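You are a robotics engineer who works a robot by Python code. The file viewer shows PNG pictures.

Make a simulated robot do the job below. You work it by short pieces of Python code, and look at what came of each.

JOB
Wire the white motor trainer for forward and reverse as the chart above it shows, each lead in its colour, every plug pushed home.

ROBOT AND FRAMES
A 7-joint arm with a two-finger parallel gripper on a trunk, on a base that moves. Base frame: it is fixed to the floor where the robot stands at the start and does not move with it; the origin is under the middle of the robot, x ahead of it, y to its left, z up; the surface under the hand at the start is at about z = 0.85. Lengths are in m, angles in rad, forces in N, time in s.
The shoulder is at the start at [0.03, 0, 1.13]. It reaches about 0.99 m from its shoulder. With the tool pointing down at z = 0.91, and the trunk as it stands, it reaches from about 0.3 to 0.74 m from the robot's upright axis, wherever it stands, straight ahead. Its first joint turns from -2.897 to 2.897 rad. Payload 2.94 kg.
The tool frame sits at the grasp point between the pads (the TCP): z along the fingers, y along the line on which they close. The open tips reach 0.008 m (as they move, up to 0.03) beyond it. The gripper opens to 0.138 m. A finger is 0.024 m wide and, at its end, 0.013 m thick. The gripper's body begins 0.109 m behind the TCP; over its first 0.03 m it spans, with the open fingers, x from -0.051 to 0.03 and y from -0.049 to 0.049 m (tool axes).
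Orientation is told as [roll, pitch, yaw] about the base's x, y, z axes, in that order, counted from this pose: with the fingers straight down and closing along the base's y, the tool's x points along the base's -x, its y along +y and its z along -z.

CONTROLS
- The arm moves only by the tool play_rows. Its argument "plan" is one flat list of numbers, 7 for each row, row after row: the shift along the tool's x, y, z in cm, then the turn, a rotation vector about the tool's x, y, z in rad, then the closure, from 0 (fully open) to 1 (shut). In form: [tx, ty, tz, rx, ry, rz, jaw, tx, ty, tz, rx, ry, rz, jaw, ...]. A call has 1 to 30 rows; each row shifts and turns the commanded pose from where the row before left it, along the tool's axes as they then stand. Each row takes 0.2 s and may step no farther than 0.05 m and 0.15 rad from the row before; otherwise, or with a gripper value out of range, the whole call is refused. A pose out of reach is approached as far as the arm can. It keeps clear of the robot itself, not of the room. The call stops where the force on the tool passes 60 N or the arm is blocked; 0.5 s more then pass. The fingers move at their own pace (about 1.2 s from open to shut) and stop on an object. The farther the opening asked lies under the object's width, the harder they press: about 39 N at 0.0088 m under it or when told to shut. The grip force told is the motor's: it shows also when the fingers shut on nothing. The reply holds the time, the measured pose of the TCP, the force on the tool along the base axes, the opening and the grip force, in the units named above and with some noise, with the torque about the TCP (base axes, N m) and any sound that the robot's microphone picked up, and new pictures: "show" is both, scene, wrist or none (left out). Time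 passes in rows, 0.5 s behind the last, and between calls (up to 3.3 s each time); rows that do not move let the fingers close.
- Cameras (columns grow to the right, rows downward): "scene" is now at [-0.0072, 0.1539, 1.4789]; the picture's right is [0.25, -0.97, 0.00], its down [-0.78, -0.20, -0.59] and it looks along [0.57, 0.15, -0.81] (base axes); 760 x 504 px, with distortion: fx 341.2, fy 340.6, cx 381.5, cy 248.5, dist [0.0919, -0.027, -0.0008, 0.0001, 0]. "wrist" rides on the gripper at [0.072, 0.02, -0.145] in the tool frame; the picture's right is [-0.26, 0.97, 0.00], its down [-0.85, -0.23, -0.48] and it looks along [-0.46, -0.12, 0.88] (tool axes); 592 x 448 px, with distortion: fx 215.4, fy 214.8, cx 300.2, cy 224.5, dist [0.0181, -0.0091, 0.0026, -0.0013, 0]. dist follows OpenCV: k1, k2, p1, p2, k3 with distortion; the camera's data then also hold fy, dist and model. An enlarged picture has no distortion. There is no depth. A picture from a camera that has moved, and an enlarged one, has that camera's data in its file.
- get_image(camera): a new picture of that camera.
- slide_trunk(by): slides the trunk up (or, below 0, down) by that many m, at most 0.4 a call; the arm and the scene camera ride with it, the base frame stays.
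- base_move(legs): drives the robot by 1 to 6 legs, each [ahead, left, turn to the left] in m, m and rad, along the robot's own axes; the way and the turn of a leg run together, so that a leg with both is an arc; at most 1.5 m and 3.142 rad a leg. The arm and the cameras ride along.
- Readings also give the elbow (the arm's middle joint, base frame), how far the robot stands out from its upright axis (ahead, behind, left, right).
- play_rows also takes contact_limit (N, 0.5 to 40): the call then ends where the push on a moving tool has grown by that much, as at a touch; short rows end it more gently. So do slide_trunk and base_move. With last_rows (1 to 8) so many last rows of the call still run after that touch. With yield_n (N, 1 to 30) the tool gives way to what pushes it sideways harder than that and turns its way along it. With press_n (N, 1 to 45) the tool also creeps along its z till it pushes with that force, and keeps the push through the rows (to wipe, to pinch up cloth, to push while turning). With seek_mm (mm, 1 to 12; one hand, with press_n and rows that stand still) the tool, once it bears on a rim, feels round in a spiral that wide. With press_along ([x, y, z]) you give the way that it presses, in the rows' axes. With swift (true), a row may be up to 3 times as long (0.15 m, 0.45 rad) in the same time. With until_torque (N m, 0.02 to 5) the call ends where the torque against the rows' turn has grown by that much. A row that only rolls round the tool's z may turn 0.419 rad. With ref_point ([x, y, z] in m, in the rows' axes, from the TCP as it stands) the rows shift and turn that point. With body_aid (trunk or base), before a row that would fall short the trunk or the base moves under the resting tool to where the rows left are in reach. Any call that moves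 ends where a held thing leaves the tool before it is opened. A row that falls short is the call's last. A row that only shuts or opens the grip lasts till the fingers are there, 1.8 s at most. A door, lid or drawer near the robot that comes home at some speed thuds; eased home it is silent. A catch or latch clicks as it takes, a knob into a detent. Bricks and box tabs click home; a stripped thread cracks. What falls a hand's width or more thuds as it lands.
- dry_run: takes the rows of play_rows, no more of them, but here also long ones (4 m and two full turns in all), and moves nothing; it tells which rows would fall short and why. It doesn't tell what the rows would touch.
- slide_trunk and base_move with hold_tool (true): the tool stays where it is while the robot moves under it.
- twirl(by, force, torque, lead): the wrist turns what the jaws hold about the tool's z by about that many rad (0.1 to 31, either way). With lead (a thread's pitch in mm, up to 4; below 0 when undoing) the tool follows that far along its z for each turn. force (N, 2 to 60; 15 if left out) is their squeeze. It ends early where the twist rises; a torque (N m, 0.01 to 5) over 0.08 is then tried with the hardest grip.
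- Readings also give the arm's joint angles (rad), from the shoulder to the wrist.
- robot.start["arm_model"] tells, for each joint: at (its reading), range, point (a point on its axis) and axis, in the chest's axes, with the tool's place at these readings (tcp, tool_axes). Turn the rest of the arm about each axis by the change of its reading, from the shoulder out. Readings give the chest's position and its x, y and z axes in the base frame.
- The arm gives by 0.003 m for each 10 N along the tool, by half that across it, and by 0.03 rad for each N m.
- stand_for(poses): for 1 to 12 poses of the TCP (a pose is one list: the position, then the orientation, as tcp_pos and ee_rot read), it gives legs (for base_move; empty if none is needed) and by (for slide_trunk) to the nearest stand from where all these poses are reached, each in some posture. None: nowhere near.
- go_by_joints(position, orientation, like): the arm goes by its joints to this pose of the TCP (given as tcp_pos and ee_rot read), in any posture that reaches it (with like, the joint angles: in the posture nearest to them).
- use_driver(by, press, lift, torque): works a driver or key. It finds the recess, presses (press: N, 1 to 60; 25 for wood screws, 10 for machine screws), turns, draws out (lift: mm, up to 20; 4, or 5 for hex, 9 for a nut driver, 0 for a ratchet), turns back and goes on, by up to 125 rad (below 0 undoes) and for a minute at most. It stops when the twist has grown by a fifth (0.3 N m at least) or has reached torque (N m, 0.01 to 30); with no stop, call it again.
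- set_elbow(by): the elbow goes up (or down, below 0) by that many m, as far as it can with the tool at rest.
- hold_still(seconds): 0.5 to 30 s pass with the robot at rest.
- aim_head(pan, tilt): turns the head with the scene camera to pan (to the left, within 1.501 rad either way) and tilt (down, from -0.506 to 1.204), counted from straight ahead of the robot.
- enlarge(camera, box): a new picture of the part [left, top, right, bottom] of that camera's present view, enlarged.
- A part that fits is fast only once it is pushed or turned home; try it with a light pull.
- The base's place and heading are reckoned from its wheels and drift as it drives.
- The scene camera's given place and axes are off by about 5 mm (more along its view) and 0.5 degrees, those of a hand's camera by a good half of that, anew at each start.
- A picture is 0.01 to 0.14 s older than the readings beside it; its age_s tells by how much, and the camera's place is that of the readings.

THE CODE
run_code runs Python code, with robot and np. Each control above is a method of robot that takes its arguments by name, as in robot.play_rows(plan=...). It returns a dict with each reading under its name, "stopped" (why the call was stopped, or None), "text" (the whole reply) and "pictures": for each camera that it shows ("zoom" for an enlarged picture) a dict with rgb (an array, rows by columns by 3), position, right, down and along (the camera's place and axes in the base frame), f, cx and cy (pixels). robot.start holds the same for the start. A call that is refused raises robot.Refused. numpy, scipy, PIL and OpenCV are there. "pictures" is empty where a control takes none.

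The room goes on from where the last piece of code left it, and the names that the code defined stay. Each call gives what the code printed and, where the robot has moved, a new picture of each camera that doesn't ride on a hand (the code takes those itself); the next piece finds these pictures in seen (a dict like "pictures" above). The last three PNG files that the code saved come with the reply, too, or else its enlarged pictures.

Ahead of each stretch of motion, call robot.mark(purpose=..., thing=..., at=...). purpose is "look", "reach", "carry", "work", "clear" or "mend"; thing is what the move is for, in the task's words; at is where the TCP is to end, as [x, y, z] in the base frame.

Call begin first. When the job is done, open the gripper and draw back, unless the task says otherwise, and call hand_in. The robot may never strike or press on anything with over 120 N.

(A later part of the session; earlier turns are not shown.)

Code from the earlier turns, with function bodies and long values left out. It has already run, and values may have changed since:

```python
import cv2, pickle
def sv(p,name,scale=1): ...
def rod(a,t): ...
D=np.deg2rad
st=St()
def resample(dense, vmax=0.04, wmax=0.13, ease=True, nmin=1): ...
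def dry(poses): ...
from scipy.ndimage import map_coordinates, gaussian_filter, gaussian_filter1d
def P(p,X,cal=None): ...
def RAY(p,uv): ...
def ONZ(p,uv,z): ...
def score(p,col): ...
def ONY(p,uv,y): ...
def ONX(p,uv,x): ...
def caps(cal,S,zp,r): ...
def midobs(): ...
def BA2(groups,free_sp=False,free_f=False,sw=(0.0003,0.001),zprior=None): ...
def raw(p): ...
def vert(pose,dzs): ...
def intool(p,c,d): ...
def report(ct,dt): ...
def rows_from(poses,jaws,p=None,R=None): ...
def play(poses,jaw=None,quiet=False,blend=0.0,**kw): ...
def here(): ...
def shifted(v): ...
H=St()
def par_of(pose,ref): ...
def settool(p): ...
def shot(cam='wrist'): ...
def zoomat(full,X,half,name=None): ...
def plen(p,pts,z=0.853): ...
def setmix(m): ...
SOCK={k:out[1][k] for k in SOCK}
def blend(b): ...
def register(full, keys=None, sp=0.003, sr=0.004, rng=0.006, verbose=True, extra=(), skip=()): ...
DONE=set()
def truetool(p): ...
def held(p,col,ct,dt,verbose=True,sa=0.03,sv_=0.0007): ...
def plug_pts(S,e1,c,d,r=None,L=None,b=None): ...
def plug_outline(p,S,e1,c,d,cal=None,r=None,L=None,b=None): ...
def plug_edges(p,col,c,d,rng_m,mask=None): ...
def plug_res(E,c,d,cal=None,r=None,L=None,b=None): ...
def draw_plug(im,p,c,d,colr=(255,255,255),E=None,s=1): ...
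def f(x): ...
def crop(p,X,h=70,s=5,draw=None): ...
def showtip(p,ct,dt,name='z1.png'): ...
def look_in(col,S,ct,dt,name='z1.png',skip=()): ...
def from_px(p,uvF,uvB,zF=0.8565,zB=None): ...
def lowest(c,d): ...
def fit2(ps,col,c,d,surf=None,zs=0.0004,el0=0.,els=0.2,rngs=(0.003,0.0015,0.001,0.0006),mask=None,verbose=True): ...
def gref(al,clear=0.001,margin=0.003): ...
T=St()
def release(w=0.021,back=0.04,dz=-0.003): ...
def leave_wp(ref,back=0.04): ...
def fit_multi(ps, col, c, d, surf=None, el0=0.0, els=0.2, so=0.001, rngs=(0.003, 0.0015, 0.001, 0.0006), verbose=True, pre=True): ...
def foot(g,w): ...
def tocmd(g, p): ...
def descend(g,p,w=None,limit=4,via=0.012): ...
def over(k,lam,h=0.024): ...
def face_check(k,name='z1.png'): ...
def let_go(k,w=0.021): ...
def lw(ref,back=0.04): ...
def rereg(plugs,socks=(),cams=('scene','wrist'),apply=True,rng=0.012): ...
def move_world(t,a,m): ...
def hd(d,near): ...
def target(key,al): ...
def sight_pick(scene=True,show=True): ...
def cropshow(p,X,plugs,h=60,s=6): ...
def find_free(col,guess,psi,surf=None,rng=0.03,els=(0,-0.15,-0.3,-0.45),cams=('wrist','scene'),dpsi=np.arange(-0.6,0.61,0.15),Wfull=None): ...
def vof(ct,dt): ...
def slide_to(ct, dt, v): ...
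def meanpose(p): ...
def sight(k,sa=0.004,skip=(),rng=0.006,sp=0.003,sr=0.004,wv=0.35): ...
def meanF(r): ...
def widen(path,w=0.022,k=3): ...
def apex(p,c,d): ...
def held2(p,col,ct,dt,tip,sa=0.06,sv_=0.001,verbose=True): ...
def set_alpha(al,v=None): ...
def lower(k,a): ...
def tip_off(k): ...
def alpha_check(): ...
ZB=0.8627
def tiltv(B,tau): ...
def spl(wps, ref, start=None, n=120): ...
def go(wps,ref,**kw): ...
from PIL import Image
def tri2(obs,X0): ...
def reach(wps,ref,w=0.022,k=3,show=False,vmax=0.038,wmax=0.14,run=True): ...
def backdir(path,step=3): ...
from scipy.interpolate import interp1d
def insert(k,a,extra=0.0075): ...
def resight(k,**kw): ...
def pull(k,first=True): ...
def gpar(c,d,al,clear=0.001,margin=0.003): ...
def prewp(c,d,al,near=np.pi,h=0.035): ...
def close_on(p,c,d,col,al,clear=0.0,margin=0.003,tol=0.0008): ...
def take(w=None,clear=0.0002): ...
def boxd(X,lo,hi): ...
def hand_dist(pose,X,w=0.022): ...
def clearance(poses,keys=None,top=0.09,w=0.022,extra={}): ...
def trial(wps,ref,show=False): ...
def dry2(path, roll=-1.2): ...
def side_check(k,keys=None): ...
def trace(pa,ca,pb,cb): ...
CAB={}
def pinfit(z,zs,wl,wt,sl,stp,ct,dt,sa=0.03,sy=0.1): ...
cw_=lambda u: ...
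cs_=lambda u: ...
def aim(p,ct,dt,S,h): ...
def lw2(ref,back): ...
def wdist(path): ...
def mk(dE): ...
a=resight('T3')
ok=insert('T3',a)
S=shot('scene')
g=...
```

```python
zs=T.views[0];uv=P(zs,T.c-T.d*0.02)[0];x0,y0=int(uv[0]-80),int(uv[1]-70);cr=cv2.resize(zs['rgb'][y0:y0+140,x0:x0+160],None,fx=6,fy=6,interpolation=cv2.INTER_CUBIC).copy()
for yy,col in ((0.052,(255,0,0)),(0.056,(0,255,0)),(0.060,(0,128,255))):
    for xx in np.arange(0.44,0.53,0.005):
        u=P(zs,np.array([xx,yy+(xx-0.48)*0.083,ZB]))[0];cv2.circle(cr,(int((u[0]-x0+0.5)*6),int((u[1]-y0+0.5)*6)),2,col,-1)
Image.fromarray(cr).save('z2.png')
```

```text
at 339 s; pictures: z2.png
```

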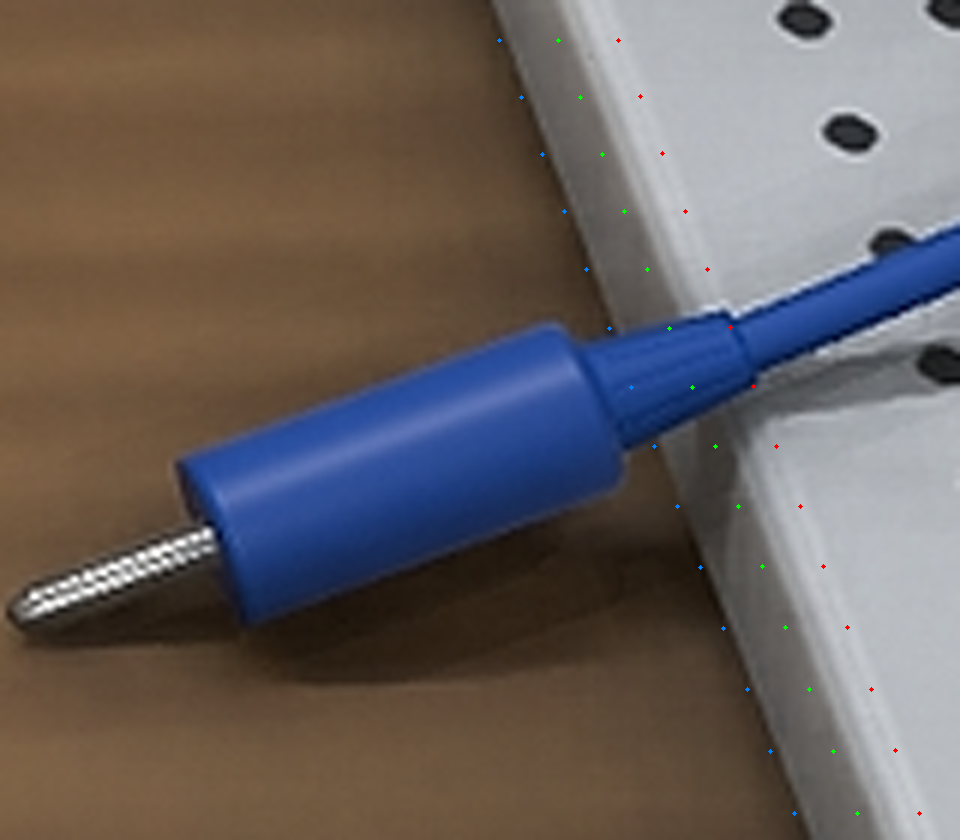

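```python
T.al=D(43);T.yaw=0.;T.roll=0.;ref=gref(T.al,0.0003)
pw=prewp(T.c,T.d,T.al,D(100))
def mk(): return [lw(ref,0.045),[0.40,-0.16,1.0,D(185),D(120)],[0.43,-0.03,1.02,D(140),D(92)],[0.472,0.07,0.95,D(107),D(68)],pw]
p=trial(mk(),ref);clearance(p[2:],keys=list(DONE)+['T3'],top=0.07,extra=CAB)
if dry(p)['text'].startswith('every'):
    let_go('T3',0.021)
    robot.mark(purpose='reach',thing='free plug of the blue lead',at=list(p[-1][0]-[0,0,0.035]))
    r=reach(mk(),ref,wmax=0.147,k=3)
```

```text
rows 19 dry: every row is in reach
clear {}
dry: every row is in reach
rows 19
dry: every row is in reach
t 343.8 stop: None | p [0.4789, 0.0659, 0.9233] rpy [0.003, 0.481, -1.384] F [-0.6, 0.0, -0.2] M [-0.01, -0.01, -0.01] w 0.0211 gf 0.2 q [1.196, 1.222, 1.295, 1.583, -0.712, 1.292, 1.536]
   > joints allow a turn about the tool's z of: [2.443, -4.887]
   err [-4.1 -0.6  0.4] [-0.003  -0.0033 -0.0023]
at 344 s; pictures: scene
```

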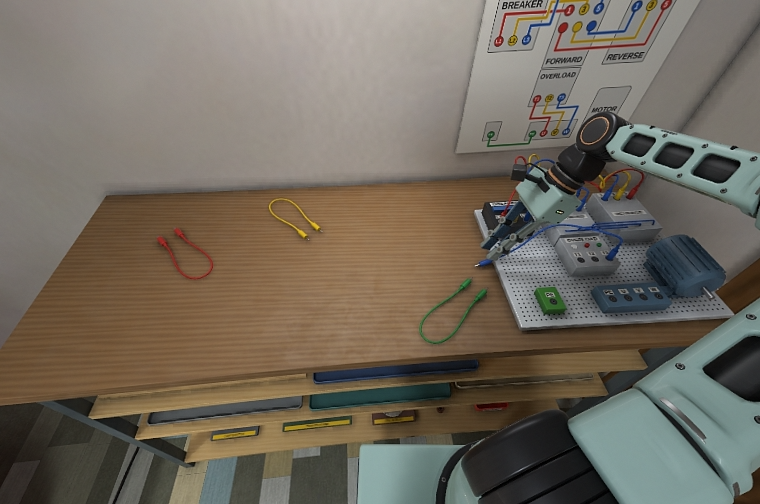

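```python
T.views=[];sight_pick();T.g=gpar(T.c1,T.d1,T.al,0.0004)
print(T.c1,T.d1);print('   foot',np.round(np.array(foot(T.g,0.022)),4).tolist())
```

```text
coarse [-0.9 -0.5  0. ] 0.9
plug [0.4775 0.0884 0.8563] psi 101.2 el -19.3 low 0.8507 [(43, 0.11), (48, 0.25)] off [[-0.1, -0.6, -0.1], [0.1, 0.6, 0.4]]
[0.4776 0.0889 0.8567] [-0.1826  0.9258 -0.3311]
   foot [[[0.4923, 0.0713, 0.8578], [0.505, 0.0738, 0.8578]], [[0.4707, 0.0671, 0.8578], [0.4579, 0.0645, 0.8578]]]
at 344 s; pictures: z1.png, w.png
```

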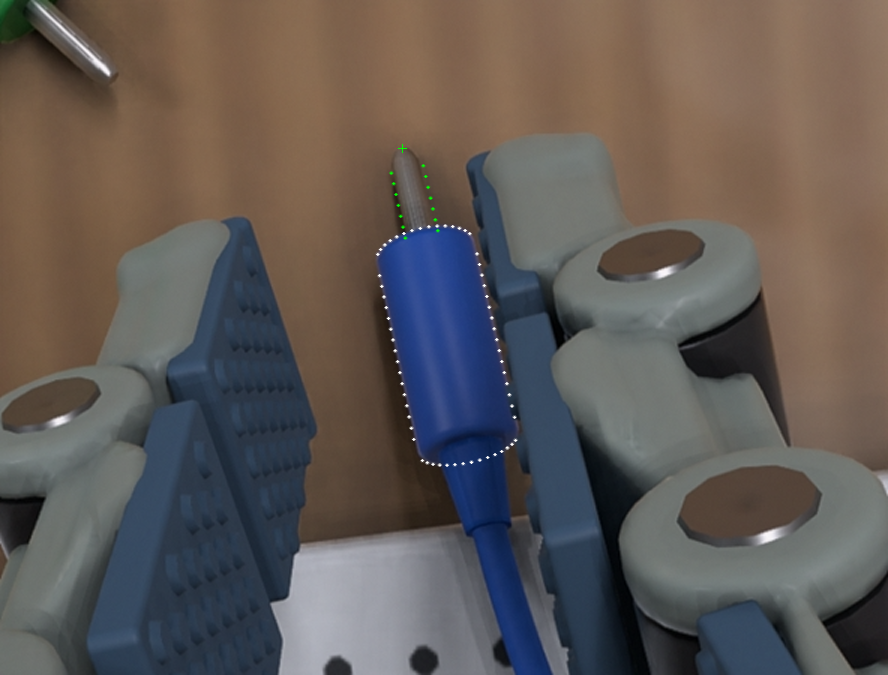

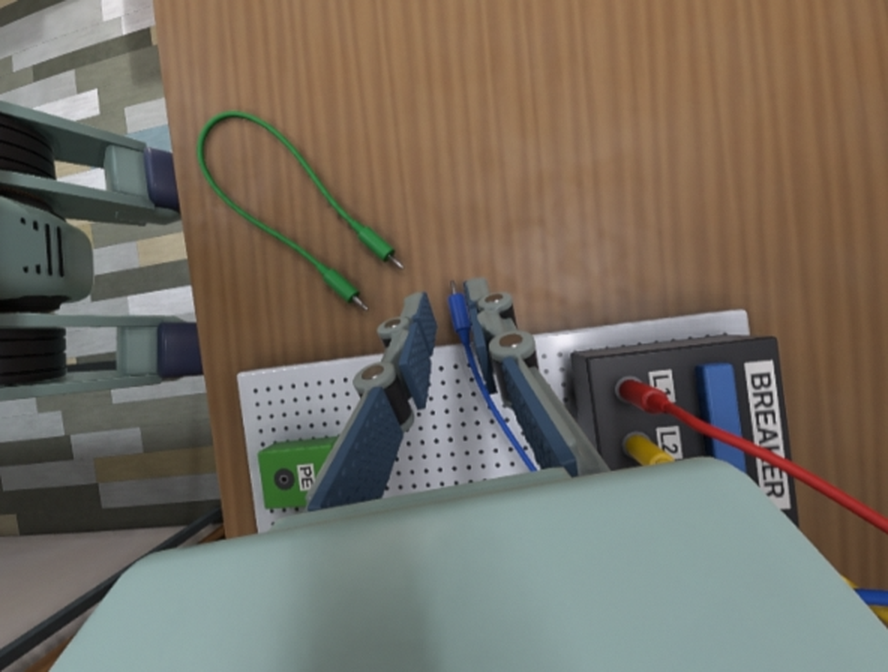

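```python
robot.mark(purpose='reach',thing='free plug of the blue lead',at=list(T.g[0]))
if take(clear=0.0004): alpha_check()
```

```text
t 345.8 stop: None | p [0.4844, 0.067, 0.8885] rpy [-0.003, 0.484, -1.375] F [0.4, -0.2, -0.1] M [0.01, -0.01, 0.03] w 0.0211 gf 0.0 q [1.173, 1.274, 1.255, 1.567, -0.752, 1.26, 1.517]
   > joints allow a turn about the tool's z of: [2.618, -4.712]
   err [ 0.1  1.2 -0.5] [0.0003 0.0022 0.0002]
plug [0.4774 0.0891 0.8571] psi 101.9 el -19.3 low 0.8516 [(48, 0.26)]
tool c [ 5.1976 -2.243  39.6656] alpha 43.0 dy -0.010 | axis over C1 5.3 face past C2 3.2
trim [-2.1 -0.4 -0.3]
t 346.7 stop: None | p [0.4821, 0.0664, 0.8873] rpy [-0.003, 0.484, -1.375] F [-0.2, 0.0, 0.3] M [-0.03, 0.0, -0.04] w 0.0117 gf 38.7 q [1.176, 1.274, 1.253, 1.576, -0.752, 1.255, 1.517]
   > joints allow a turn about the tool's z of: [2.618, -4.712]
   err [-0.1  1.  -1.4] [0.0003 0.0022 0.0002]
held n 24 moved [ 0.69 -0.13 -2.71] tool c [ 5.9909 -0.1344 36.6404] alpha 43.0 dy -0.017 | axis over C1 7.9 face past C2 1.5
held n 24 moved [ 0.15  0.07 -0.36] tool c [ 6.1415 -0.0634 36.2821] alpha 43.0 dy -0.016 | axis over C1 8.3 face past C2 1.3
v by size 8.3 by height 5.7 -> 6.1
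apex 13.9 grad 0.55 alpha 43.0 -> 43.5
at 347 s; pictures: scene, z1.png
```

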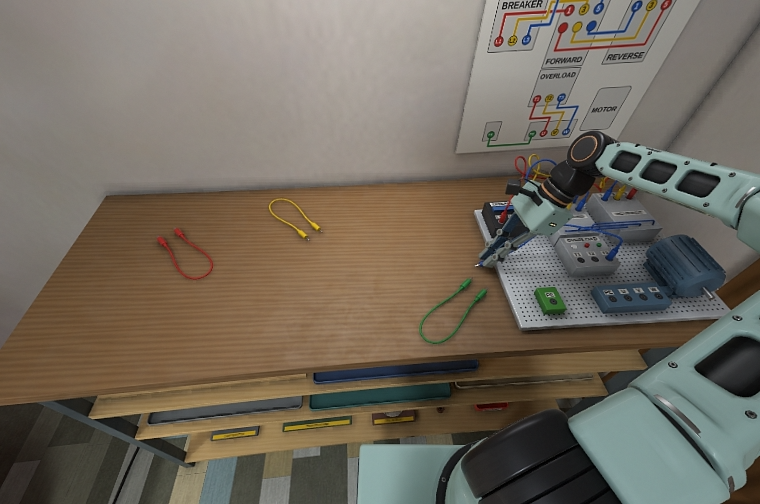

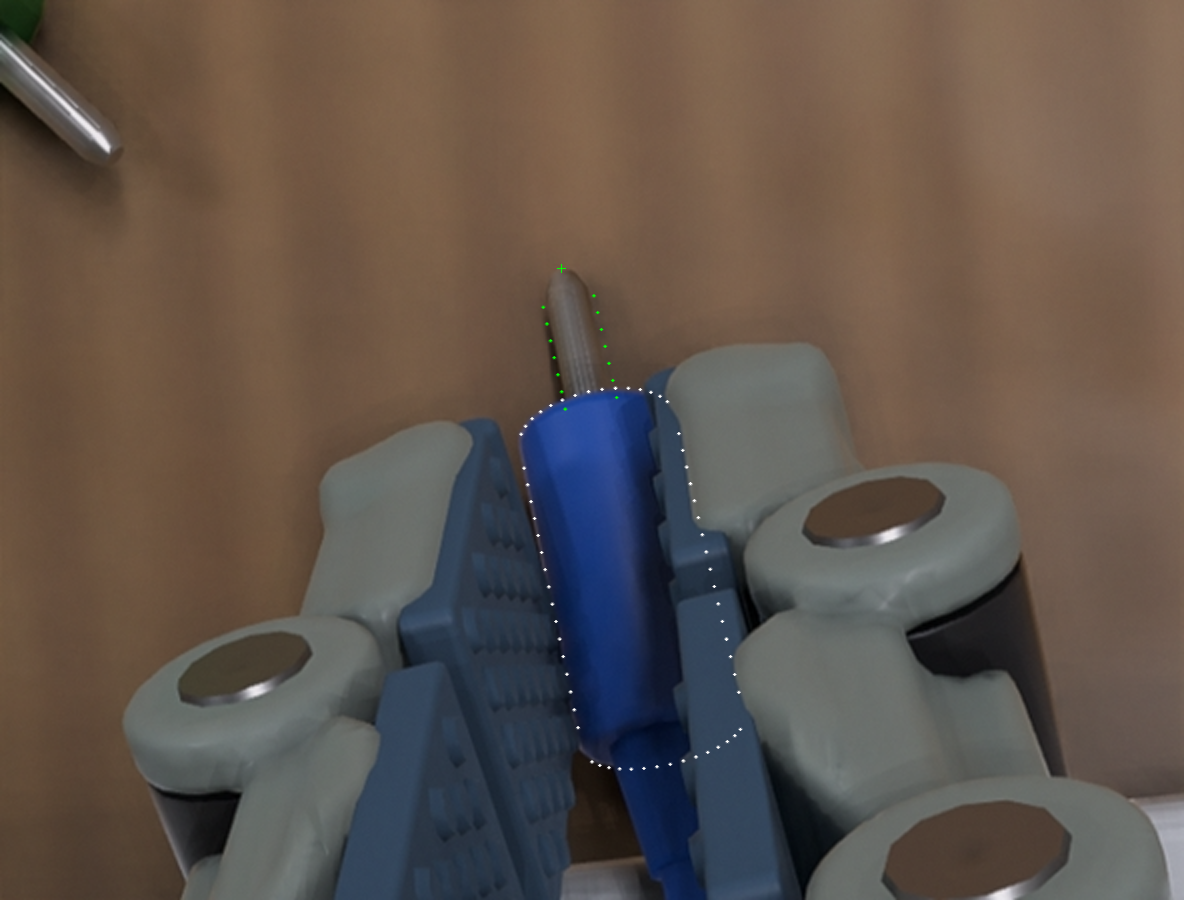

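```python
H.ct=slide_to(H.ct,H.dt,0.0058)
S=shot('scene');zs=zoomat(S,SOCK['W']+[0.02,-0.03,0.01],63,'s.png')
Wp=H.W
for u in ((212,190),(205,250),(170,305),(110,345),(40,362),(190,150),(150,125)):
    o,v=RAY(Wp,np.array(u)/1.5);n=np.array([np.cos(D(4.7)),np.sin(D(4.7)),0]);print(u,[np.round(o+v*((SOCK['W']+n*dx-o)@n)/(v@n),3) for dx in (-0.005,0.01,0.025)])
```

```text
(212, 190) [array([ 0.367, -0.26 ,  0.916]), array([ 0.383, -0.266,  0.901]), array([ 0.398, -0.272,  0.887])]
(205, 250) [array([ 0.367, -0.261,  0.933]), array([ 0.383, -0.267,  0.923]), array([ 0.398, -0.274,  0.912])]
(170, 305) [array([ 0.368, -0.267,  0.947]), array([ 0.383, -0.275,  0.939]), array([ 0.399, -0.282,  0.931])]
(110, 345) [array([ 0.368, -0.277,  0.955]), array([ 0.384, -0.287,  0.948]), array([ 0.4  , -0.296,  0.941])]
(40, 362) [array([ 0.369, -0.288,  0.956]), array([ 0.385, -0.3  ,  0.95 ]), array([ 0.401, -0.312,  0.944])]
(190, 150) [array([ 0.367, -0.265,  0.903]), array([ 0.383, -0.273,  0.885]), array([ 0.399, -0.28 ,  0.868])]
(150, 125) [array([ 0.368, -0.275,  0.894]), array([ 0.384, -0.284,  0.875]), array([ 0.4  , -0.293,  0.856])]
at 347 s; pictures: s.png
```

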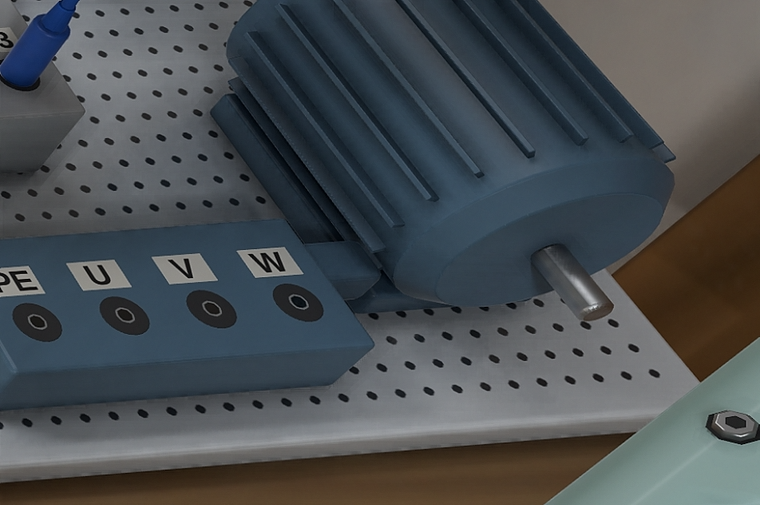

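```python
blend(0.5);E_=np.pi/2+H.al
wps=[[0.476,0.085,0.895,D(104),D(66)],[0.44,0.01,0.962,D(125),D(85)],[0.385,-0.12,0.98,D(160),D(111)],[0.367,-0.218,0.945,D(182),D(130)],over('W',185)]
p=resample(spl(wps,H.ct),vmax=0.033,wmax=0.14);print(wdist(p),dry2(p,2.2));clearance(p,top=0.08,w=0.012)
if dry(p)['text'].startswith('every'):
    robot.mark(purpose='carry',thing='blue lead plug to motor W',at=list(p[-1][0]))
    r=go(wps,H.ct,vmax=0.033)
```

```text
[0.55 0.55 0.55 0.54 0.52 0.51 0.49 0.46 0.44 0.42 0.41 0.4  0.4  0.41 0.43 0.45 0.46] (17, 'every row is in reach')
clear {}
dry: every row is in reach
rows 17
dry: every row is in reach
t 350.6 stop: None | p [0.3451, -0.2342, 0.9466] rpy [-0.005, -0.753, 0.088] F [0.0, 1.2, 0.0] M [-0.03, 0.01, -0.02] w 0.0117 gf 38.3 q [2.189, 1.606, 1.632, 1.941, -1.3, 0.934, -0.422]
   > joints allow a turn about the tool's z of: [5.061, -2.618]
   err [-2.   0.7  0.2] [-0.0035 -0.0023 -0.0027]
at 351 s; pictures: scene
```

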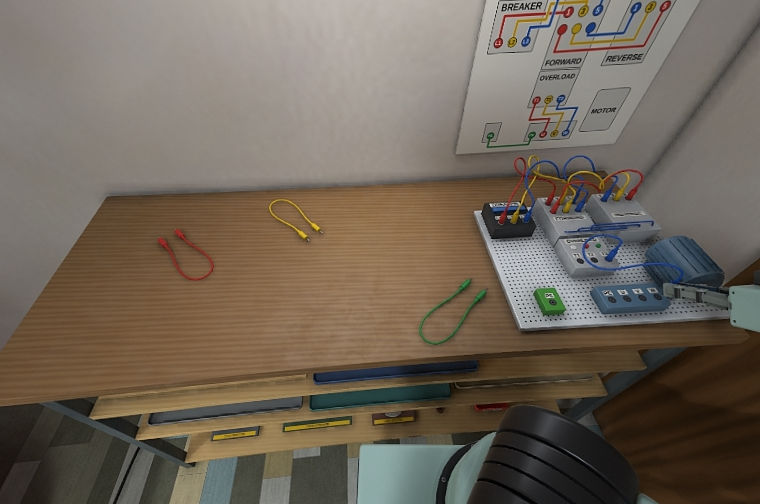

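```python
a=sight('W',wv=0.15);side_check('W',['T1','T2','MPE','U','V','W','PE'])
S=shot('scene');zoomat(S,np.array([610.,265.]),80,'w.png')
```

```text
reg [-0.6   0.37 -0.72 -2.35  1.91  0.04] sd [0.22 0.22 0.22 0.99 1.01 0.58]
    {'T1': [0.1, -0.0], 'T2': [0.2, 0.0], 'MPE': [0.1, -0.0], 'U': [0.1, 0.1], 'V': [-0.2, -0.1], 'W': [-0.1, 0.0], 'PE': [-0.1, 0.0]}
held n 24 moved [-0.03  0.04  0.37] tool c [ 5.1695 -0.3077 39.2928] alpha 43.0 dy 0.007 | axis over C1 5.5 face past C2 2.9
v grasp 5.8 now 5.5; sideways slip 0.13
tip-socket [-1.2  -0.89 10.33] tilt [0.002 0.005 0.   ]
v 0.005760713594550372
at 351 s; pictures: z1.png, z2.png, w.png
```

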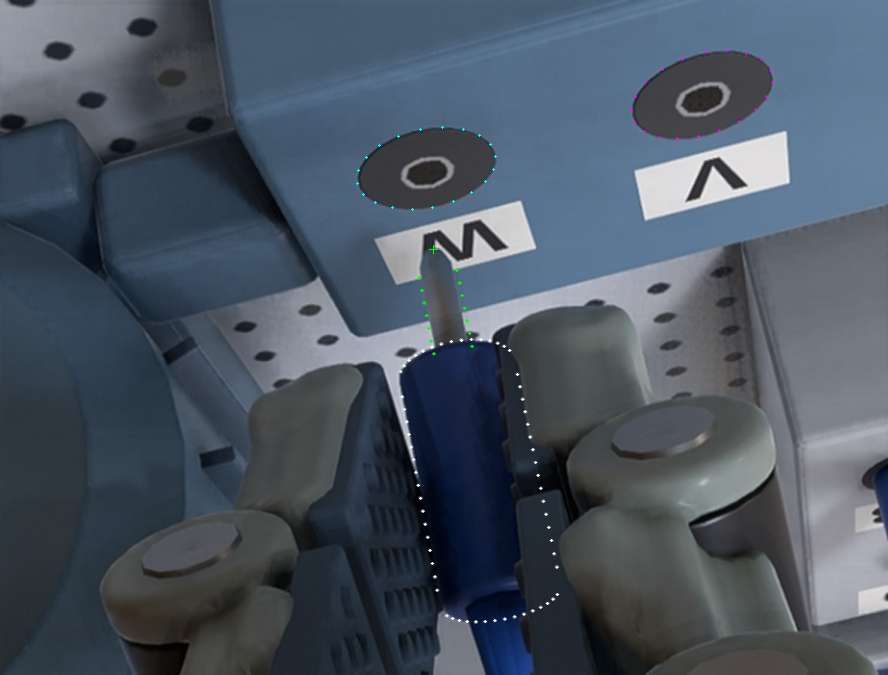

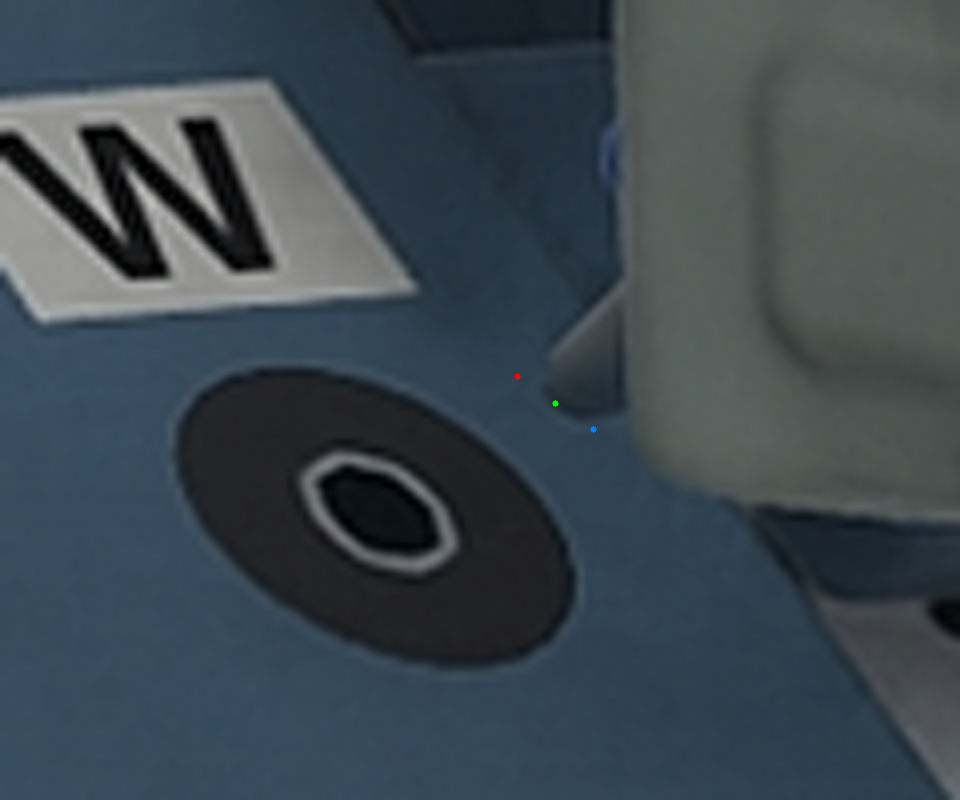

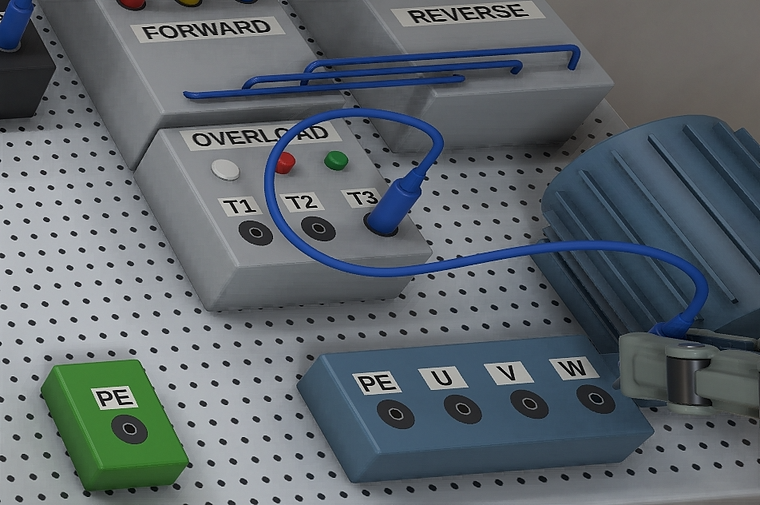

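```python
zs=zoomat(S,np.array([610.,265.]),80,'s.png');W=H.W;sv(W,'w.png',2)
```

```text
at 351 s; pictures: s.png, w.png
```

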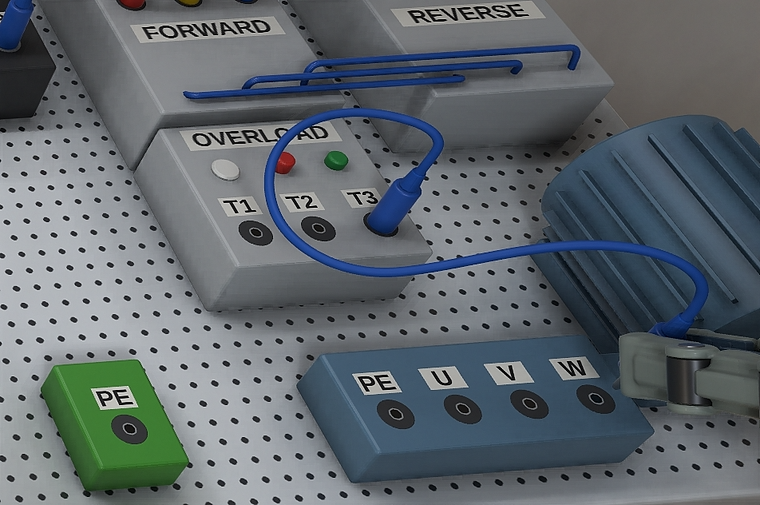

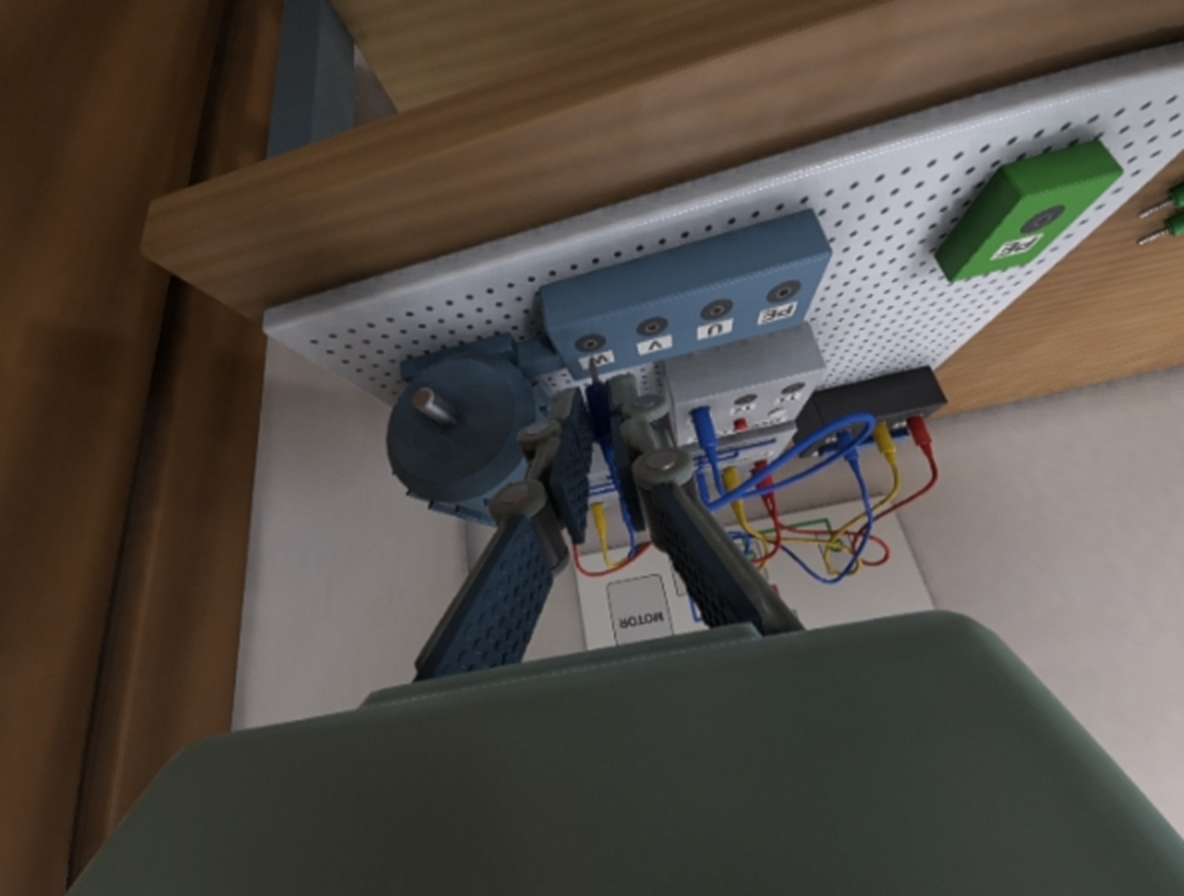

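```python
zw=zoomat(W,np.array([390.,228.]),55,'w.png')
ca=[(422,170),(438,146),(420,123),(370,114),(320,120),(285,145),(270,185),(282,225),(320,258),(380,271),(450,262),(520,250),(590,245),(660,255),(700,280),(695,315)]
def cab_from(pa,ca,pb,col,zr=(0.88,1.1)):
    # for points of the scene curve: heights at which the ray meets the lead's colour in the other picture
    s=gaussian_filter(score(pb,col),1.0);Z=np.arange(zr[0],zr[1],0.001)
    for u in ca:
        X=np.array([ONZ(pa,np.array(u,float),z_) for z_ in Z]);uv=P(pb,X);v=map_coordinates(s,[uv[:,1],uv[:,0]],order=1,cval=0)
        pk=[i for i in range(1,len(Z)-1) if v[i]>=v[i-1] and v[i]>v[i+1] and v[i]>0.3];print(u,[np.round(X[i],3).tolist() for i in pk])
cab_from(zs,ca,zw,'b',(0.9,1.03))
```

```text
(422, 170) [[0.467, -0.181, 0.929], [0.463, -0.176, 0.934], [0.46, -0.174, 0.937], [0.443, -0.157, 0.956], [0.438, -0.151, 0.962], [0.41, -0.123, 0.994]]
(438, 146) [[0.469, -0.182, 0.943], [0.461, -0.174, 0.952], [0.453, -0.165, 0.961]]
(420, 123) [[0.482, -0.179, 0.944], [0.469, -0.166, 0.958]]
(370, 114) [[0.507, -0.177, 0.923], [0.504, -0.175, 0.926], [0.496, -0.167, 0.935], [0.481, -0.153, 0.951], [0.475, -0.147, 0.957], [0.438, -0.112, 0.997]]
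(320, 120) [[0.513, -0.16, 0.913], [0.509, -0.157, 0.917], [0.503, -0.152, 0.923], [0.485, -0.135, 0.943], [0.476, -0.127, 0.953], [0.447, -0.101, 0.984]]
(285, 145) [[0.489, -0.13, 0.922], [0.476, -0.119, 0.936], [0.464, -0.109, 0.949], [0.451, -0.097, 0.964]]
(270, 185) [[0.456, -0.106, 0.932], [0.444, -0.096, 0.945]]
(282, 225) [[0.43, -0.1, 0.935], [0.424, -0.095, 0.942]]
(320, 258) [[0.406, -0.104, 0.942]]
(380, 271) [[0.397, -0.124, 0.945], [0.391, -0.118, 0.953]]
(450, 262) [[0.422, -0.178, 0.919], [0.401, -0.155, 0.946], [0.395, -0.148, 0.954], [0.387, -0.139, 0.964], [0.381, -0.133, 0.971]]
(520, 250) [[0.408, -0.188, 0.945], [0.405, -0.184, 0.949], [0.393, -0.17, 0.964], [0.388, -0.165, 0.97], [0.368, -0.141, 0.995]]
(590, 245) [[0.392, -0.196, 0.968], [0.388, -0.191, 0.973]]
(660, 255) []
(700, 280) []
(695, 315) [[0.339, -0.194, 0.993]]
at 351 s; pictures: w.png
```

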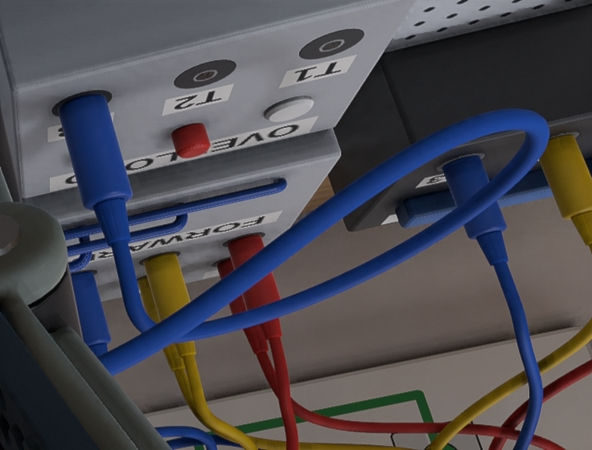

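```python
from scipy.spatial.transform import Rotation as Ro
from scipy.optimize import minimize
NS=24;LC=0.32-0.02;DS=LC/NS;STUB=0.038
def rod_pts(R,p0): return p0+np.vstack([np.zeros(3),np.cumsum(R[:,:,2]*DS,0)])
def obst(X):
    # penalty depth and its gradient
    g=np.zeros_like(X);e=0.
    d=0.8647-X[:,2];m=d>0;e+=(d[m]**2).sum();g[m,2]-=2*d[m]
    u=X[:,1:]-np.array([-0.312,0.905]);r=np.linalg.norm(u,axis=1);d=0.051-r;m=(d>0)&(X[:,0]>0.38)&(X[:,0]<0.495);e+=(d[m]**2).sum();g[m,1:]-=2*d[m,None]*u[m]/r[m,None]
    return e,g
def relax(R,p0,R0,p1,R1,Lg,kt=0.75,prox=0.02,it=60):
    w=1/Lg**3;K=np.array([1,1,kt]);KP=3e7*1.0
    def f(x):
        x=x.reshape(NS,3);Rn=Ro.from_rotvec(x).as_matrix()@R;A=np.concatenate([R0[None],Rn,R1[None]])
        om=Ro.from_matrix(np.transpose(A[:-1],(0,2,1))@A[1:]).as_rotvec();ln=np.r_[0.5,np.ones(NS-1),0.5]*DS
        e=0.5*((om**2*K).sum(1)/ln).sum();m=om*K/ln[:,None]
        m1=m+0.5*np.cross(om,m)*-1;mw=np.einsum('nij,nj->ni',A[1:],m1)
        g=mw[:-1]-mw[1:]
        X=rod_pts(Rn,p0);F=np.zeros_like(X);F[:,2]+=w*DS;e+=w*DS*X[:,2].sum()
        eo,go_=obst(X);e+=eo*2e6;F+=go_*2e6
        de=X[-1]-p1;e+=0.5*KP*de@de*0.1;F[-1]+=KP*de*0.1
        Fs=np.cumsum(F[::-1],0)[::-1][1:];g+=np.cross(Rn[:,:,2]*DS,Fs)
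        g=g-0.5*np.cross(x,g)
        e+=0.5*prox*(x**2).sum();g+=prox*x
        return e,g.ravel()
    s=minimize(f,np.zeros(NS*3),jac=True,method='L-BFGS-B',options=dict(maxiter=it,maxcor=30));return Ro.from_rotvec(s.x.reshape(NS,3)).as_matrix()@R
def endframe(pose,ct,dt):
    p,Rt=pose;d=Rt@dt;y=Rt[:,1]-d*(Rt[:,1]@d);y/=np.linalg.norm(y);return p+Rt@ct-d*STUB,np.array([np.cross(y,d),y,d]).T
def rod_init(k,pose,ct,dt,tw=0.):
    p0=SOCK[k]+[0,0,STUB];p1,R1=endframe(pose,ct,dt);u=p1-p0;ps=np.arctan2(u[1],u[0]);Rz=rod([0,0,1.],ps)
    th=np.interp(np.arange(NS),[0,3,8,16,NS-1],[0.3,1.5,2.0,2.0,1.9]);R=np.array([Rz@rod([0,1.,0],t) for t in th]);R0=Rz@rod([0,0,1.],tw)
    return R,p0,R0
def rod_run(state,poses,ct,dt,Lg,sub=2):
    R,p0,R0=state;out=[]
    for ps in poses:
        p1,R1=endframe(ps,ct,dt)
        for _ in range(sub): R=relax(R,p0,R0,p1,R1,Lg,prox=3.0)
        out.append(rod_pts(R,p0))
    for _ in range(12): R=relax(R,p0,R0,p1,R1,Lg,prox=0.5)
    out.append(rod_pts(R,p0));return (R,p0,R0),out
import time
pickpose=T.g;t0=time.time()
sv_t=st.tilt.copy();past=resample(spl(wps,H.ct,start=pickpose),vmax=0.015,wmax=0.07)
OBS=np.array([[0.469,-0.166,0.958],[0.475,-0.147,0.957],[0.476,-0.127,0.953],[0.464,-0.109,0.949],[0.444,-0.096,0.945],[0.424,-0.095,0.942],[0.406,-0.104,0.942],[0.397,-0.124,0.945],[0.395,-0.148,0.954],[0.393,-0.17,0.964],[0.388,-0.191,0.973]])
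RES={}
for Lg in (0.045,0.06,0.08):
    s0=rod_init('T3',pickpose,H.ct,H.dt);s0,_=rod_run(s0,[pickpose]*3,H.ct,H.dt,Lg);s1,o=rod_run(s0,past,H.ct,H.dt,Lg,sub=1);X=o[-1];RES[Lg]=s1
    print(Lg,round(time.time()-t0,1),'miss',np.round([np.linalg.norm(interp1d(np.arange(NS+1),X,axis=0)(np.linspace(0,NS,200))-q,axis=1).min()*1e3 for q in OBS]));print(np.round(X[::3],3).tolist())
```

```text
0.045 1.6 miss [ 6.  9. 22. 41. 62. 77. 86. 77. 57. 40. 26.]
[[0.459, -0.174, 0.939], [0.478, -0.151, 0.95], [0.487, -0.137, 0.918], [0.474, -0.145, 0.885], [0.446, -0.168, 0.877], [0.424, -0.187, 0.898], [0.41, -0.199, 0.931], [0.393, -0.213, 0.961], [0.37, -0.233, 0.952]]
0.06 3.2 miss [ 5.  8.  3. 16. 36. 50. 57. 49. 35. 23. 13.]
[[0.459, -0.174, 0.939], [0.47, -0.153, 0.965], [0.478, -0.121, 0.951], [0.464, -0.115, 0.919], [0.438, -0.137, 0.908], [0.419, -0.164, 0.925], [0.405, -0.186, 0.952], [0.387, -0.211, 0.971], [0.37, -0.233, 0.952]]
0.08 4.6 miss [15. 33. 51. 66. 79. 86. 88. 80. 70. 67. 47.]
[[0.459, -0.174, 0.939], [0.461, -0.188, 0.972], [0.462, -0.218, 0.994], [0.457, -0.25, 1.014], [0.436, -0.272, 1.033], [0.4, -0.272, 1.039], [0.373, -0.254, 1.022], [0.368, -0.237, 0.989], [0.37, -0.233, 0.952]]
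at 351 s; pictures: none, as the robot has not moved
```

```python
def miss(X): 
    Y=interp1d(np.arange(NS+1),X,axis=0)(np.linspace(0,NS,200));return np.array([np.linalg.norm(Y-q,axis=1).min()*1e3 for q in OBS])
RES={}
for Lg in (0.062,0.067,0.072,0.077):
  for tw in (-0.7,0,0.7):
    s0=rod_init('T3',pickpose,H.ct,H.dt,tw);s0,_=rod_run(s0,[pickpose]*3,H.ct,H.dt,Lg);s1,o=rod_run(s0,past,H.ct,H.dt,Lg,sub=1);X=o[-1];RES[Lg,tw]=s1
    print(Lg,tw,'miss %.1f'%miss(X).mean(),'mid',np.round(X[12],3))
```

```text
0.062 -0.7 miss 57.7 mid [ 0.485 -0.208  0.911]
0.062 0 miss 22.1 mid [ 0.433 -0.13   0.914]
0.062 0.7 miss 12.2 mid [ 0.416 -0.117  0.926]
0.067 -0.7 miss 61.3 mid [ 0.393 -0.288  0.95 ]
0.067 0 miss 62.0 mid [ 0.409 -0.296  0.953]
0.067 0.7 miss 62.2 mid [ 0.418 -0.298  0.954]
0.072 -0.7 miss 61.5 mid [ 0.399 -0.291  0.952]
0.072 0 miss 62.1 mid [ 0.415 -0.297  0.962]
0.072 0.7 miss 62.2 mid [ 0.431 -0.296  0.987]
0.077 -0.7 miss 61.8 mid [ 0.409 -0.296  0.965]
0.077 0 miss 62.1 mid [ 0.432 -0.29   1.007]
0.077 0.7 miss 61.9 mid [ 0.439 -0.27   1.034]
at 351 s; pictures: none, as the robot has not moved
```

```python
cur=here();STS={}
for tw in (0,0.7):
    s=RES[0.062,tw]
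    for Lg in (0.058,0.062,0.066,0.069):
        s2,o=rod_run(s,[cur]*2,H.ct,H.dt,Lg);print(Lg,tw,'miss %.1f'%miss(o[-1]).mean(),np.round(o[-1][12],3))
        if o[-1][12][1]>-0.2: STS[Lg,tw]=s2
def test(wp,states=STS,lab=''):
    keep=st.tilt.copy();p=resample(spl(wp,H.ct),vmax=0.015,wmax=0.07);n=len(resample(spl(wp,H.ct),vmax=0.03,wmax=0.14))
    print(lab,'rows',n,[np.round(rod_run(s,p,H.ct,H.dt,k[0],sub=1)[1][-1][12,1:],2).tolist() for k,s in states.items()])
Wk=SOCK['W']
test([[0.37,-0.25,0.97,D(190),E_,*tiltv(290,30)],over('W',185)],lab='A')
test([[0.36,-0.27,1.0,D(195),E_,*tiltv(290,20)],[0.365,-0.30,0.99,D(200),E_,*tiltv(290,30)],[0.366,-0.245,0.945,D(190),E_,*tiltv(290,10)],over('W',185)],lab='B')
test([[0.33,-0.26,1.0,D(195),E_],[0.34,-0.34,1.01,D(210),E_,*tiltv(300,15)],[0.36,-0.26,0.96,D(195),E_,*tiltv(300,15)],over('W',185)],lab='C')
test([[0.35,-0.27,1.05,D(205),E_,*tiltv(300,15)],[0.355,-0.32,1.04,D(220),E_,*tiltv(300,30)],[0.365,-0.25,0.96,D(200),E_,*tiltv(300,20)],over('W',185)],lab='D')
```

```text
0.058 0 miss 30.3 [ 0.441 -0.143  0.902]
0.062 0 miss 22.1 [ 0.433 -0.13   0.914]
0.066 0 miss 11.6 [ 0.421 -0.117  0.933]
0.069 0 miss 16.0 [ 0.412 -0.109  0.955]
0.058 0.7 miss 20.7 [ 0.425 -0.129  0.909]
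0.062 0.7 miss 12.2 [ 0.416 -0.117  0.926]
0.066 0.7 miss 14.7 [ 0.406 -0.109  0.951]
0.069 0.7 miss 29.2 [ 0.401 -0.107  0.976]
A rows 9 [[-0.14, 0.9], [-0.13, 0.91], [-0.12, 0.93], [-0.11, 0.96], [-0.13, 0.91], [-0.12, 0.93], [-0.11, 0.95], [-0.3, 0.96]]
B rows 11 [[-0.23, 0.9], [-0.23, 0.9], [-0.3, 0.95], [-0.3, 0.95], [-0.23, 0.9], [-0.12, 0.93], [-0.3, 0.95], [-0.3, 0.96]]
C rows 14 [[-0.26, 0.91], [-0.3, 0.95], [-0.3, 0.95], [-0.3, 0.95], [-0.3, 0.95], [-0.3, 0.95], [-0.3, 0.95], [-0.3, 0.96]]
D rows 16 [[-0.3, 0.95], [-0.3, 0.95], [-0.3, 0.95], [-0.3, 0.95], [-0.3, 0.95], [-0.3, 0.95], [-0.3, 0.95], [-0.3, 0.96]]
at 351 s; pictures: none, as the robot has not moved
```

```python
S=shot('scene')
for u in ((690,120),(650,180),(705,100)):
    o,v=RAY(S,np.array(u,float));print(u,[np.round(o+v*(xx-o[0])/v[0],3) for xx in (0.82,0.86)])
VAR={'E':[[0.335,-0.26,1.01,D(187),E_],[0.345,-0.35,1.02,D(187),E_,*tiltv(300,8)],[0.362,-0.262,0.975,D(187),E_,*tiltv(300,15)],over('W',185)],
'F':[[0.345,-0.265,1.04,D(190),E_,*tiltv(300,8)],[0.355,-0.33,1.045,D(193),E_,*tiltv(300,22)],[0.364,-0.255,0.972,D(190),E_,*tiltv(300,18)],over('W',185)],
'G':[[0.33,-0.275,1.02,D(190),E_,*tiltv(300,5)],[0.345,-0.34,1.03,D(195),E_,*tiltv(300,20)],[0.362,-0.258,0.972,D(192),E_,*tiltv(300,18)],over('W',185)]}
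for k,wp in VAR.items():
    test(wp,lab=k);p=resample(spl(wp,H.ct),vmax=0.03,wmax=0.14);print('   ',dry2(p,2.0),'min wrist y',min((q-R[:,2]*0.3)[1] for q,R in p))
```

```text
(690, 120) [array([ 0.82 , -0.464,  1.015]), array([ 0.86 , -0.501,  0.993])]
(650, 180) [array([ 0.82 , -0.477,  0.829]), array([ 0.86 , -0.515,  0.797])]
(705, 100) [array([ 0.82 , -0.464,  1.066]), array([ 0.86 , -0.501,  1.046])]
E rows 14 [[-0.23, 0.9], [-0.3, 0.95], [-0.3, 0.95], [-0.3, 0.95], [-0.3, 0.95], [-0.3, 0.95], [-0.3, 0.95], [-0.3, 0.96]]
    (14, 'every row is in reach') min wrist y -0.40335570968976997
F rows 15 [[-0.29, 0.95], [-0.3, 0.95], [-0.3, 0.95], [-0.3, 0.95], [-0.3, 0.95], [-0.3, 0.95], [-0.3, 0.95], [-0.3, 0.96]]
    (15, 'every row is in reach') min wrist y -0.46416140697684943
G rows 15 [[-0.29, 0.95], [-0.3, 0.95], [-0.3, 0.95], [-0.3, 0.95], [-0.3, 0.95], [-0.3, 0.95], [-0.3, 0.95], [-0.3, 0.96]]
    (15, 'every row is in reach') min wrist y -0.469849721803007
at 351 s; pictures: scene
```

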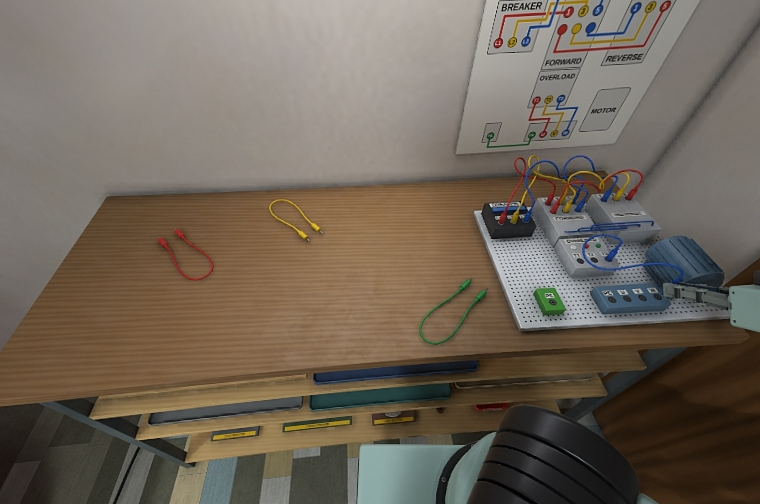

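```python
VAR={'H':[[0.335,-0.27,1.025,D(182),E_,*tiltv(300,6)],[0.348,-0.345,1.04,D(176),E_,*tiltv(300,18)],[0.363,-0.262,0.978,D(180),E_,*tiltv(300,18)],over('W',185)],
'I':[[0.33,-0.27,1.035,D(182),E_,*tiltv(300,4)],[0.345,-0.35,1.05,D(178),E_,*tiltv(300,14)],[0.363,-0.262,0.982,D(182),E_,*tiltv(300,16)],over('W',185)]}
for k,wp in VAR.items():
    test(wp,lab=k);p=resample(spl(wp,H.ct),vmax=0.03,wmax=0.14);print('   ',dry2(p,2.0),'min wrist y',min((q-R[:,2]*0.3)[1] for q,R in p),'max span',max(np.linalg.norm(endframe(q,H.ct,H.dt)[0]-SOCK['T3']-[0,0,STUB]) for q in p))
    print([np.round(q+R@H.ct,3).tolist() for q,R in p])
```

```text
H rows 15 [[-0.3, 0.95], [-0.3, 0.95], [-0.3, 0.95], [-0.3, 0.95], [-0.3, 0.95], [-0.3, 0.95], [-0.3, 0.95], [-0.3, 0.96]]
    (15, 'every row is in reach') min wrist y -0.3967385415787813 max span 0.2437314682239109
[[0.364, -0.234, 0.929], [0.355, -0.238, 0.956], [0.346, -0.245, 0.982], [0.339, -0.255, 1.007], [0.335, -0.274, 1.027], [0.338, -0.3, 1.033], [0.342, -0.326, 1.038], [0.351, -0.339, 1.037], [0.355, -0.316, 1.021], [0.358, -0.292, 1.005], [0.362, -0.27, 0.987], [0.365, -0.253, 0.964], [0.368, -0.24, 0.941], [0.37, -0.234, 0.922], [0.37, -0.233, 0.914]]
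I rows 15 [[-0.29, 0.95], [-0.3, 0.95], [-0.3, 0.95], [-0.3, 0.95], [-0.3, 0.95], [-0.3, 0.95], [-0.3, 0.95], [-0.3, 0.96]]
    (15, 'every row is in reach') min wrist y -0.39752478903908284 max span 0.2587648580745904
[[0.364, -0.234, 0.93], [0.353, -0.237, 0.958], [0.343, -0.243, 0.985], [0.335, -0.252, 1.012], [0.33, -0.27, 1.035], [0.333, -0.297, 1.043], [0.337, -0.325, 1.047], [0.346, -0.349, 1.049], [0.353, -0.324, 1.033], [0.357, -0.299, 1.016], [0.361, -0.276, 0.997], [0.364, -0.257, 0.974], [0.367, -0.243, 0.949], [0.369, -0.234, 0.924], [0.37, -0.233, 0.914]]
at 351 s; pictures: scene
```

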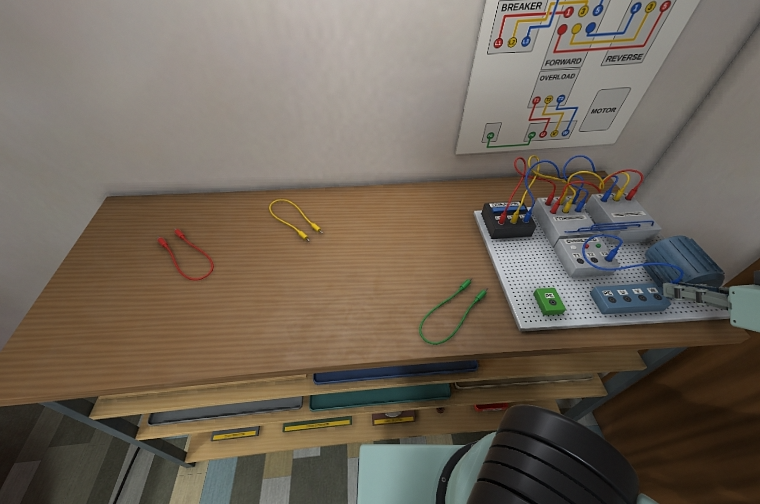

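```python
robot.mark(purpose='mend',thing='blue lead looping over T1 and T2',at=list(st.cp))
blend(0.4)
r=go(VAR['H'],H.ct,vmax=0.028)
```

```text
rows 16
dry: every row is in reach
t 354.2 stop: None | p [0.3457, -0.2331, 0.9452] rpy [-0.001, -0.752, 0.089] F [-0.2, -0.3, 0.3] M [0.01, 0.02, -0.03] w 0.0117 gf 38.5 q [2.189, 1.6, 1.627, 1.937, -1.292, 0.932, -0.429]
   > joints allow a turn about the tool's z of: [5.061, -2.618]
   err [-1.4  1.8 -1.2] [-0.0006 -0.0011  0.0011]
at 354 s; pictures: scene
```

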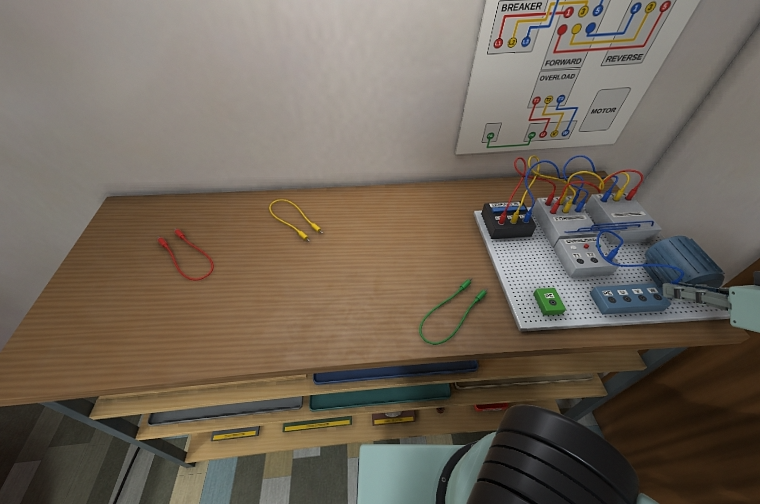

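```python
a=sight('W',wv=0.15)
S=shot('scene');zs=zoomat(S,np.array([610.,265.]),80,'s.png');W=H.W;zw=zoomat(W,np.array([380.,228.]),65,'w.png')
```

```text
reg [-0.58 -1.52 -0.68 -1.72  1.84  0.19] sd [0.22 0.22 0.22 1.   1.02 0.58]
    {'T1': [0.1, -0.0], 'T2': [0.2, 0.0], 'MPE': [0.1, 0.0], 'U': [0.0, 0.2], 'V': [-0.2, -0.2], 'W': [-0.1, -0.0], 'PE': [-0.1, -0.0]}
held n 24 moved [-0.11  0.01  0.7 ] tool c [ 5.0866 -0.337  39.6259] alpha 43.0 dy 0.009 | axis over C1 5.3 face past C2 3.1
v grasp 5.8 now 5.3; sideways slip 0.17
tip-socket [-1.52 -0.47  9.68] tilt [-0.001  0.003  0.   ]
at 354 s; pictures: z1.png, s.png, w.png
```

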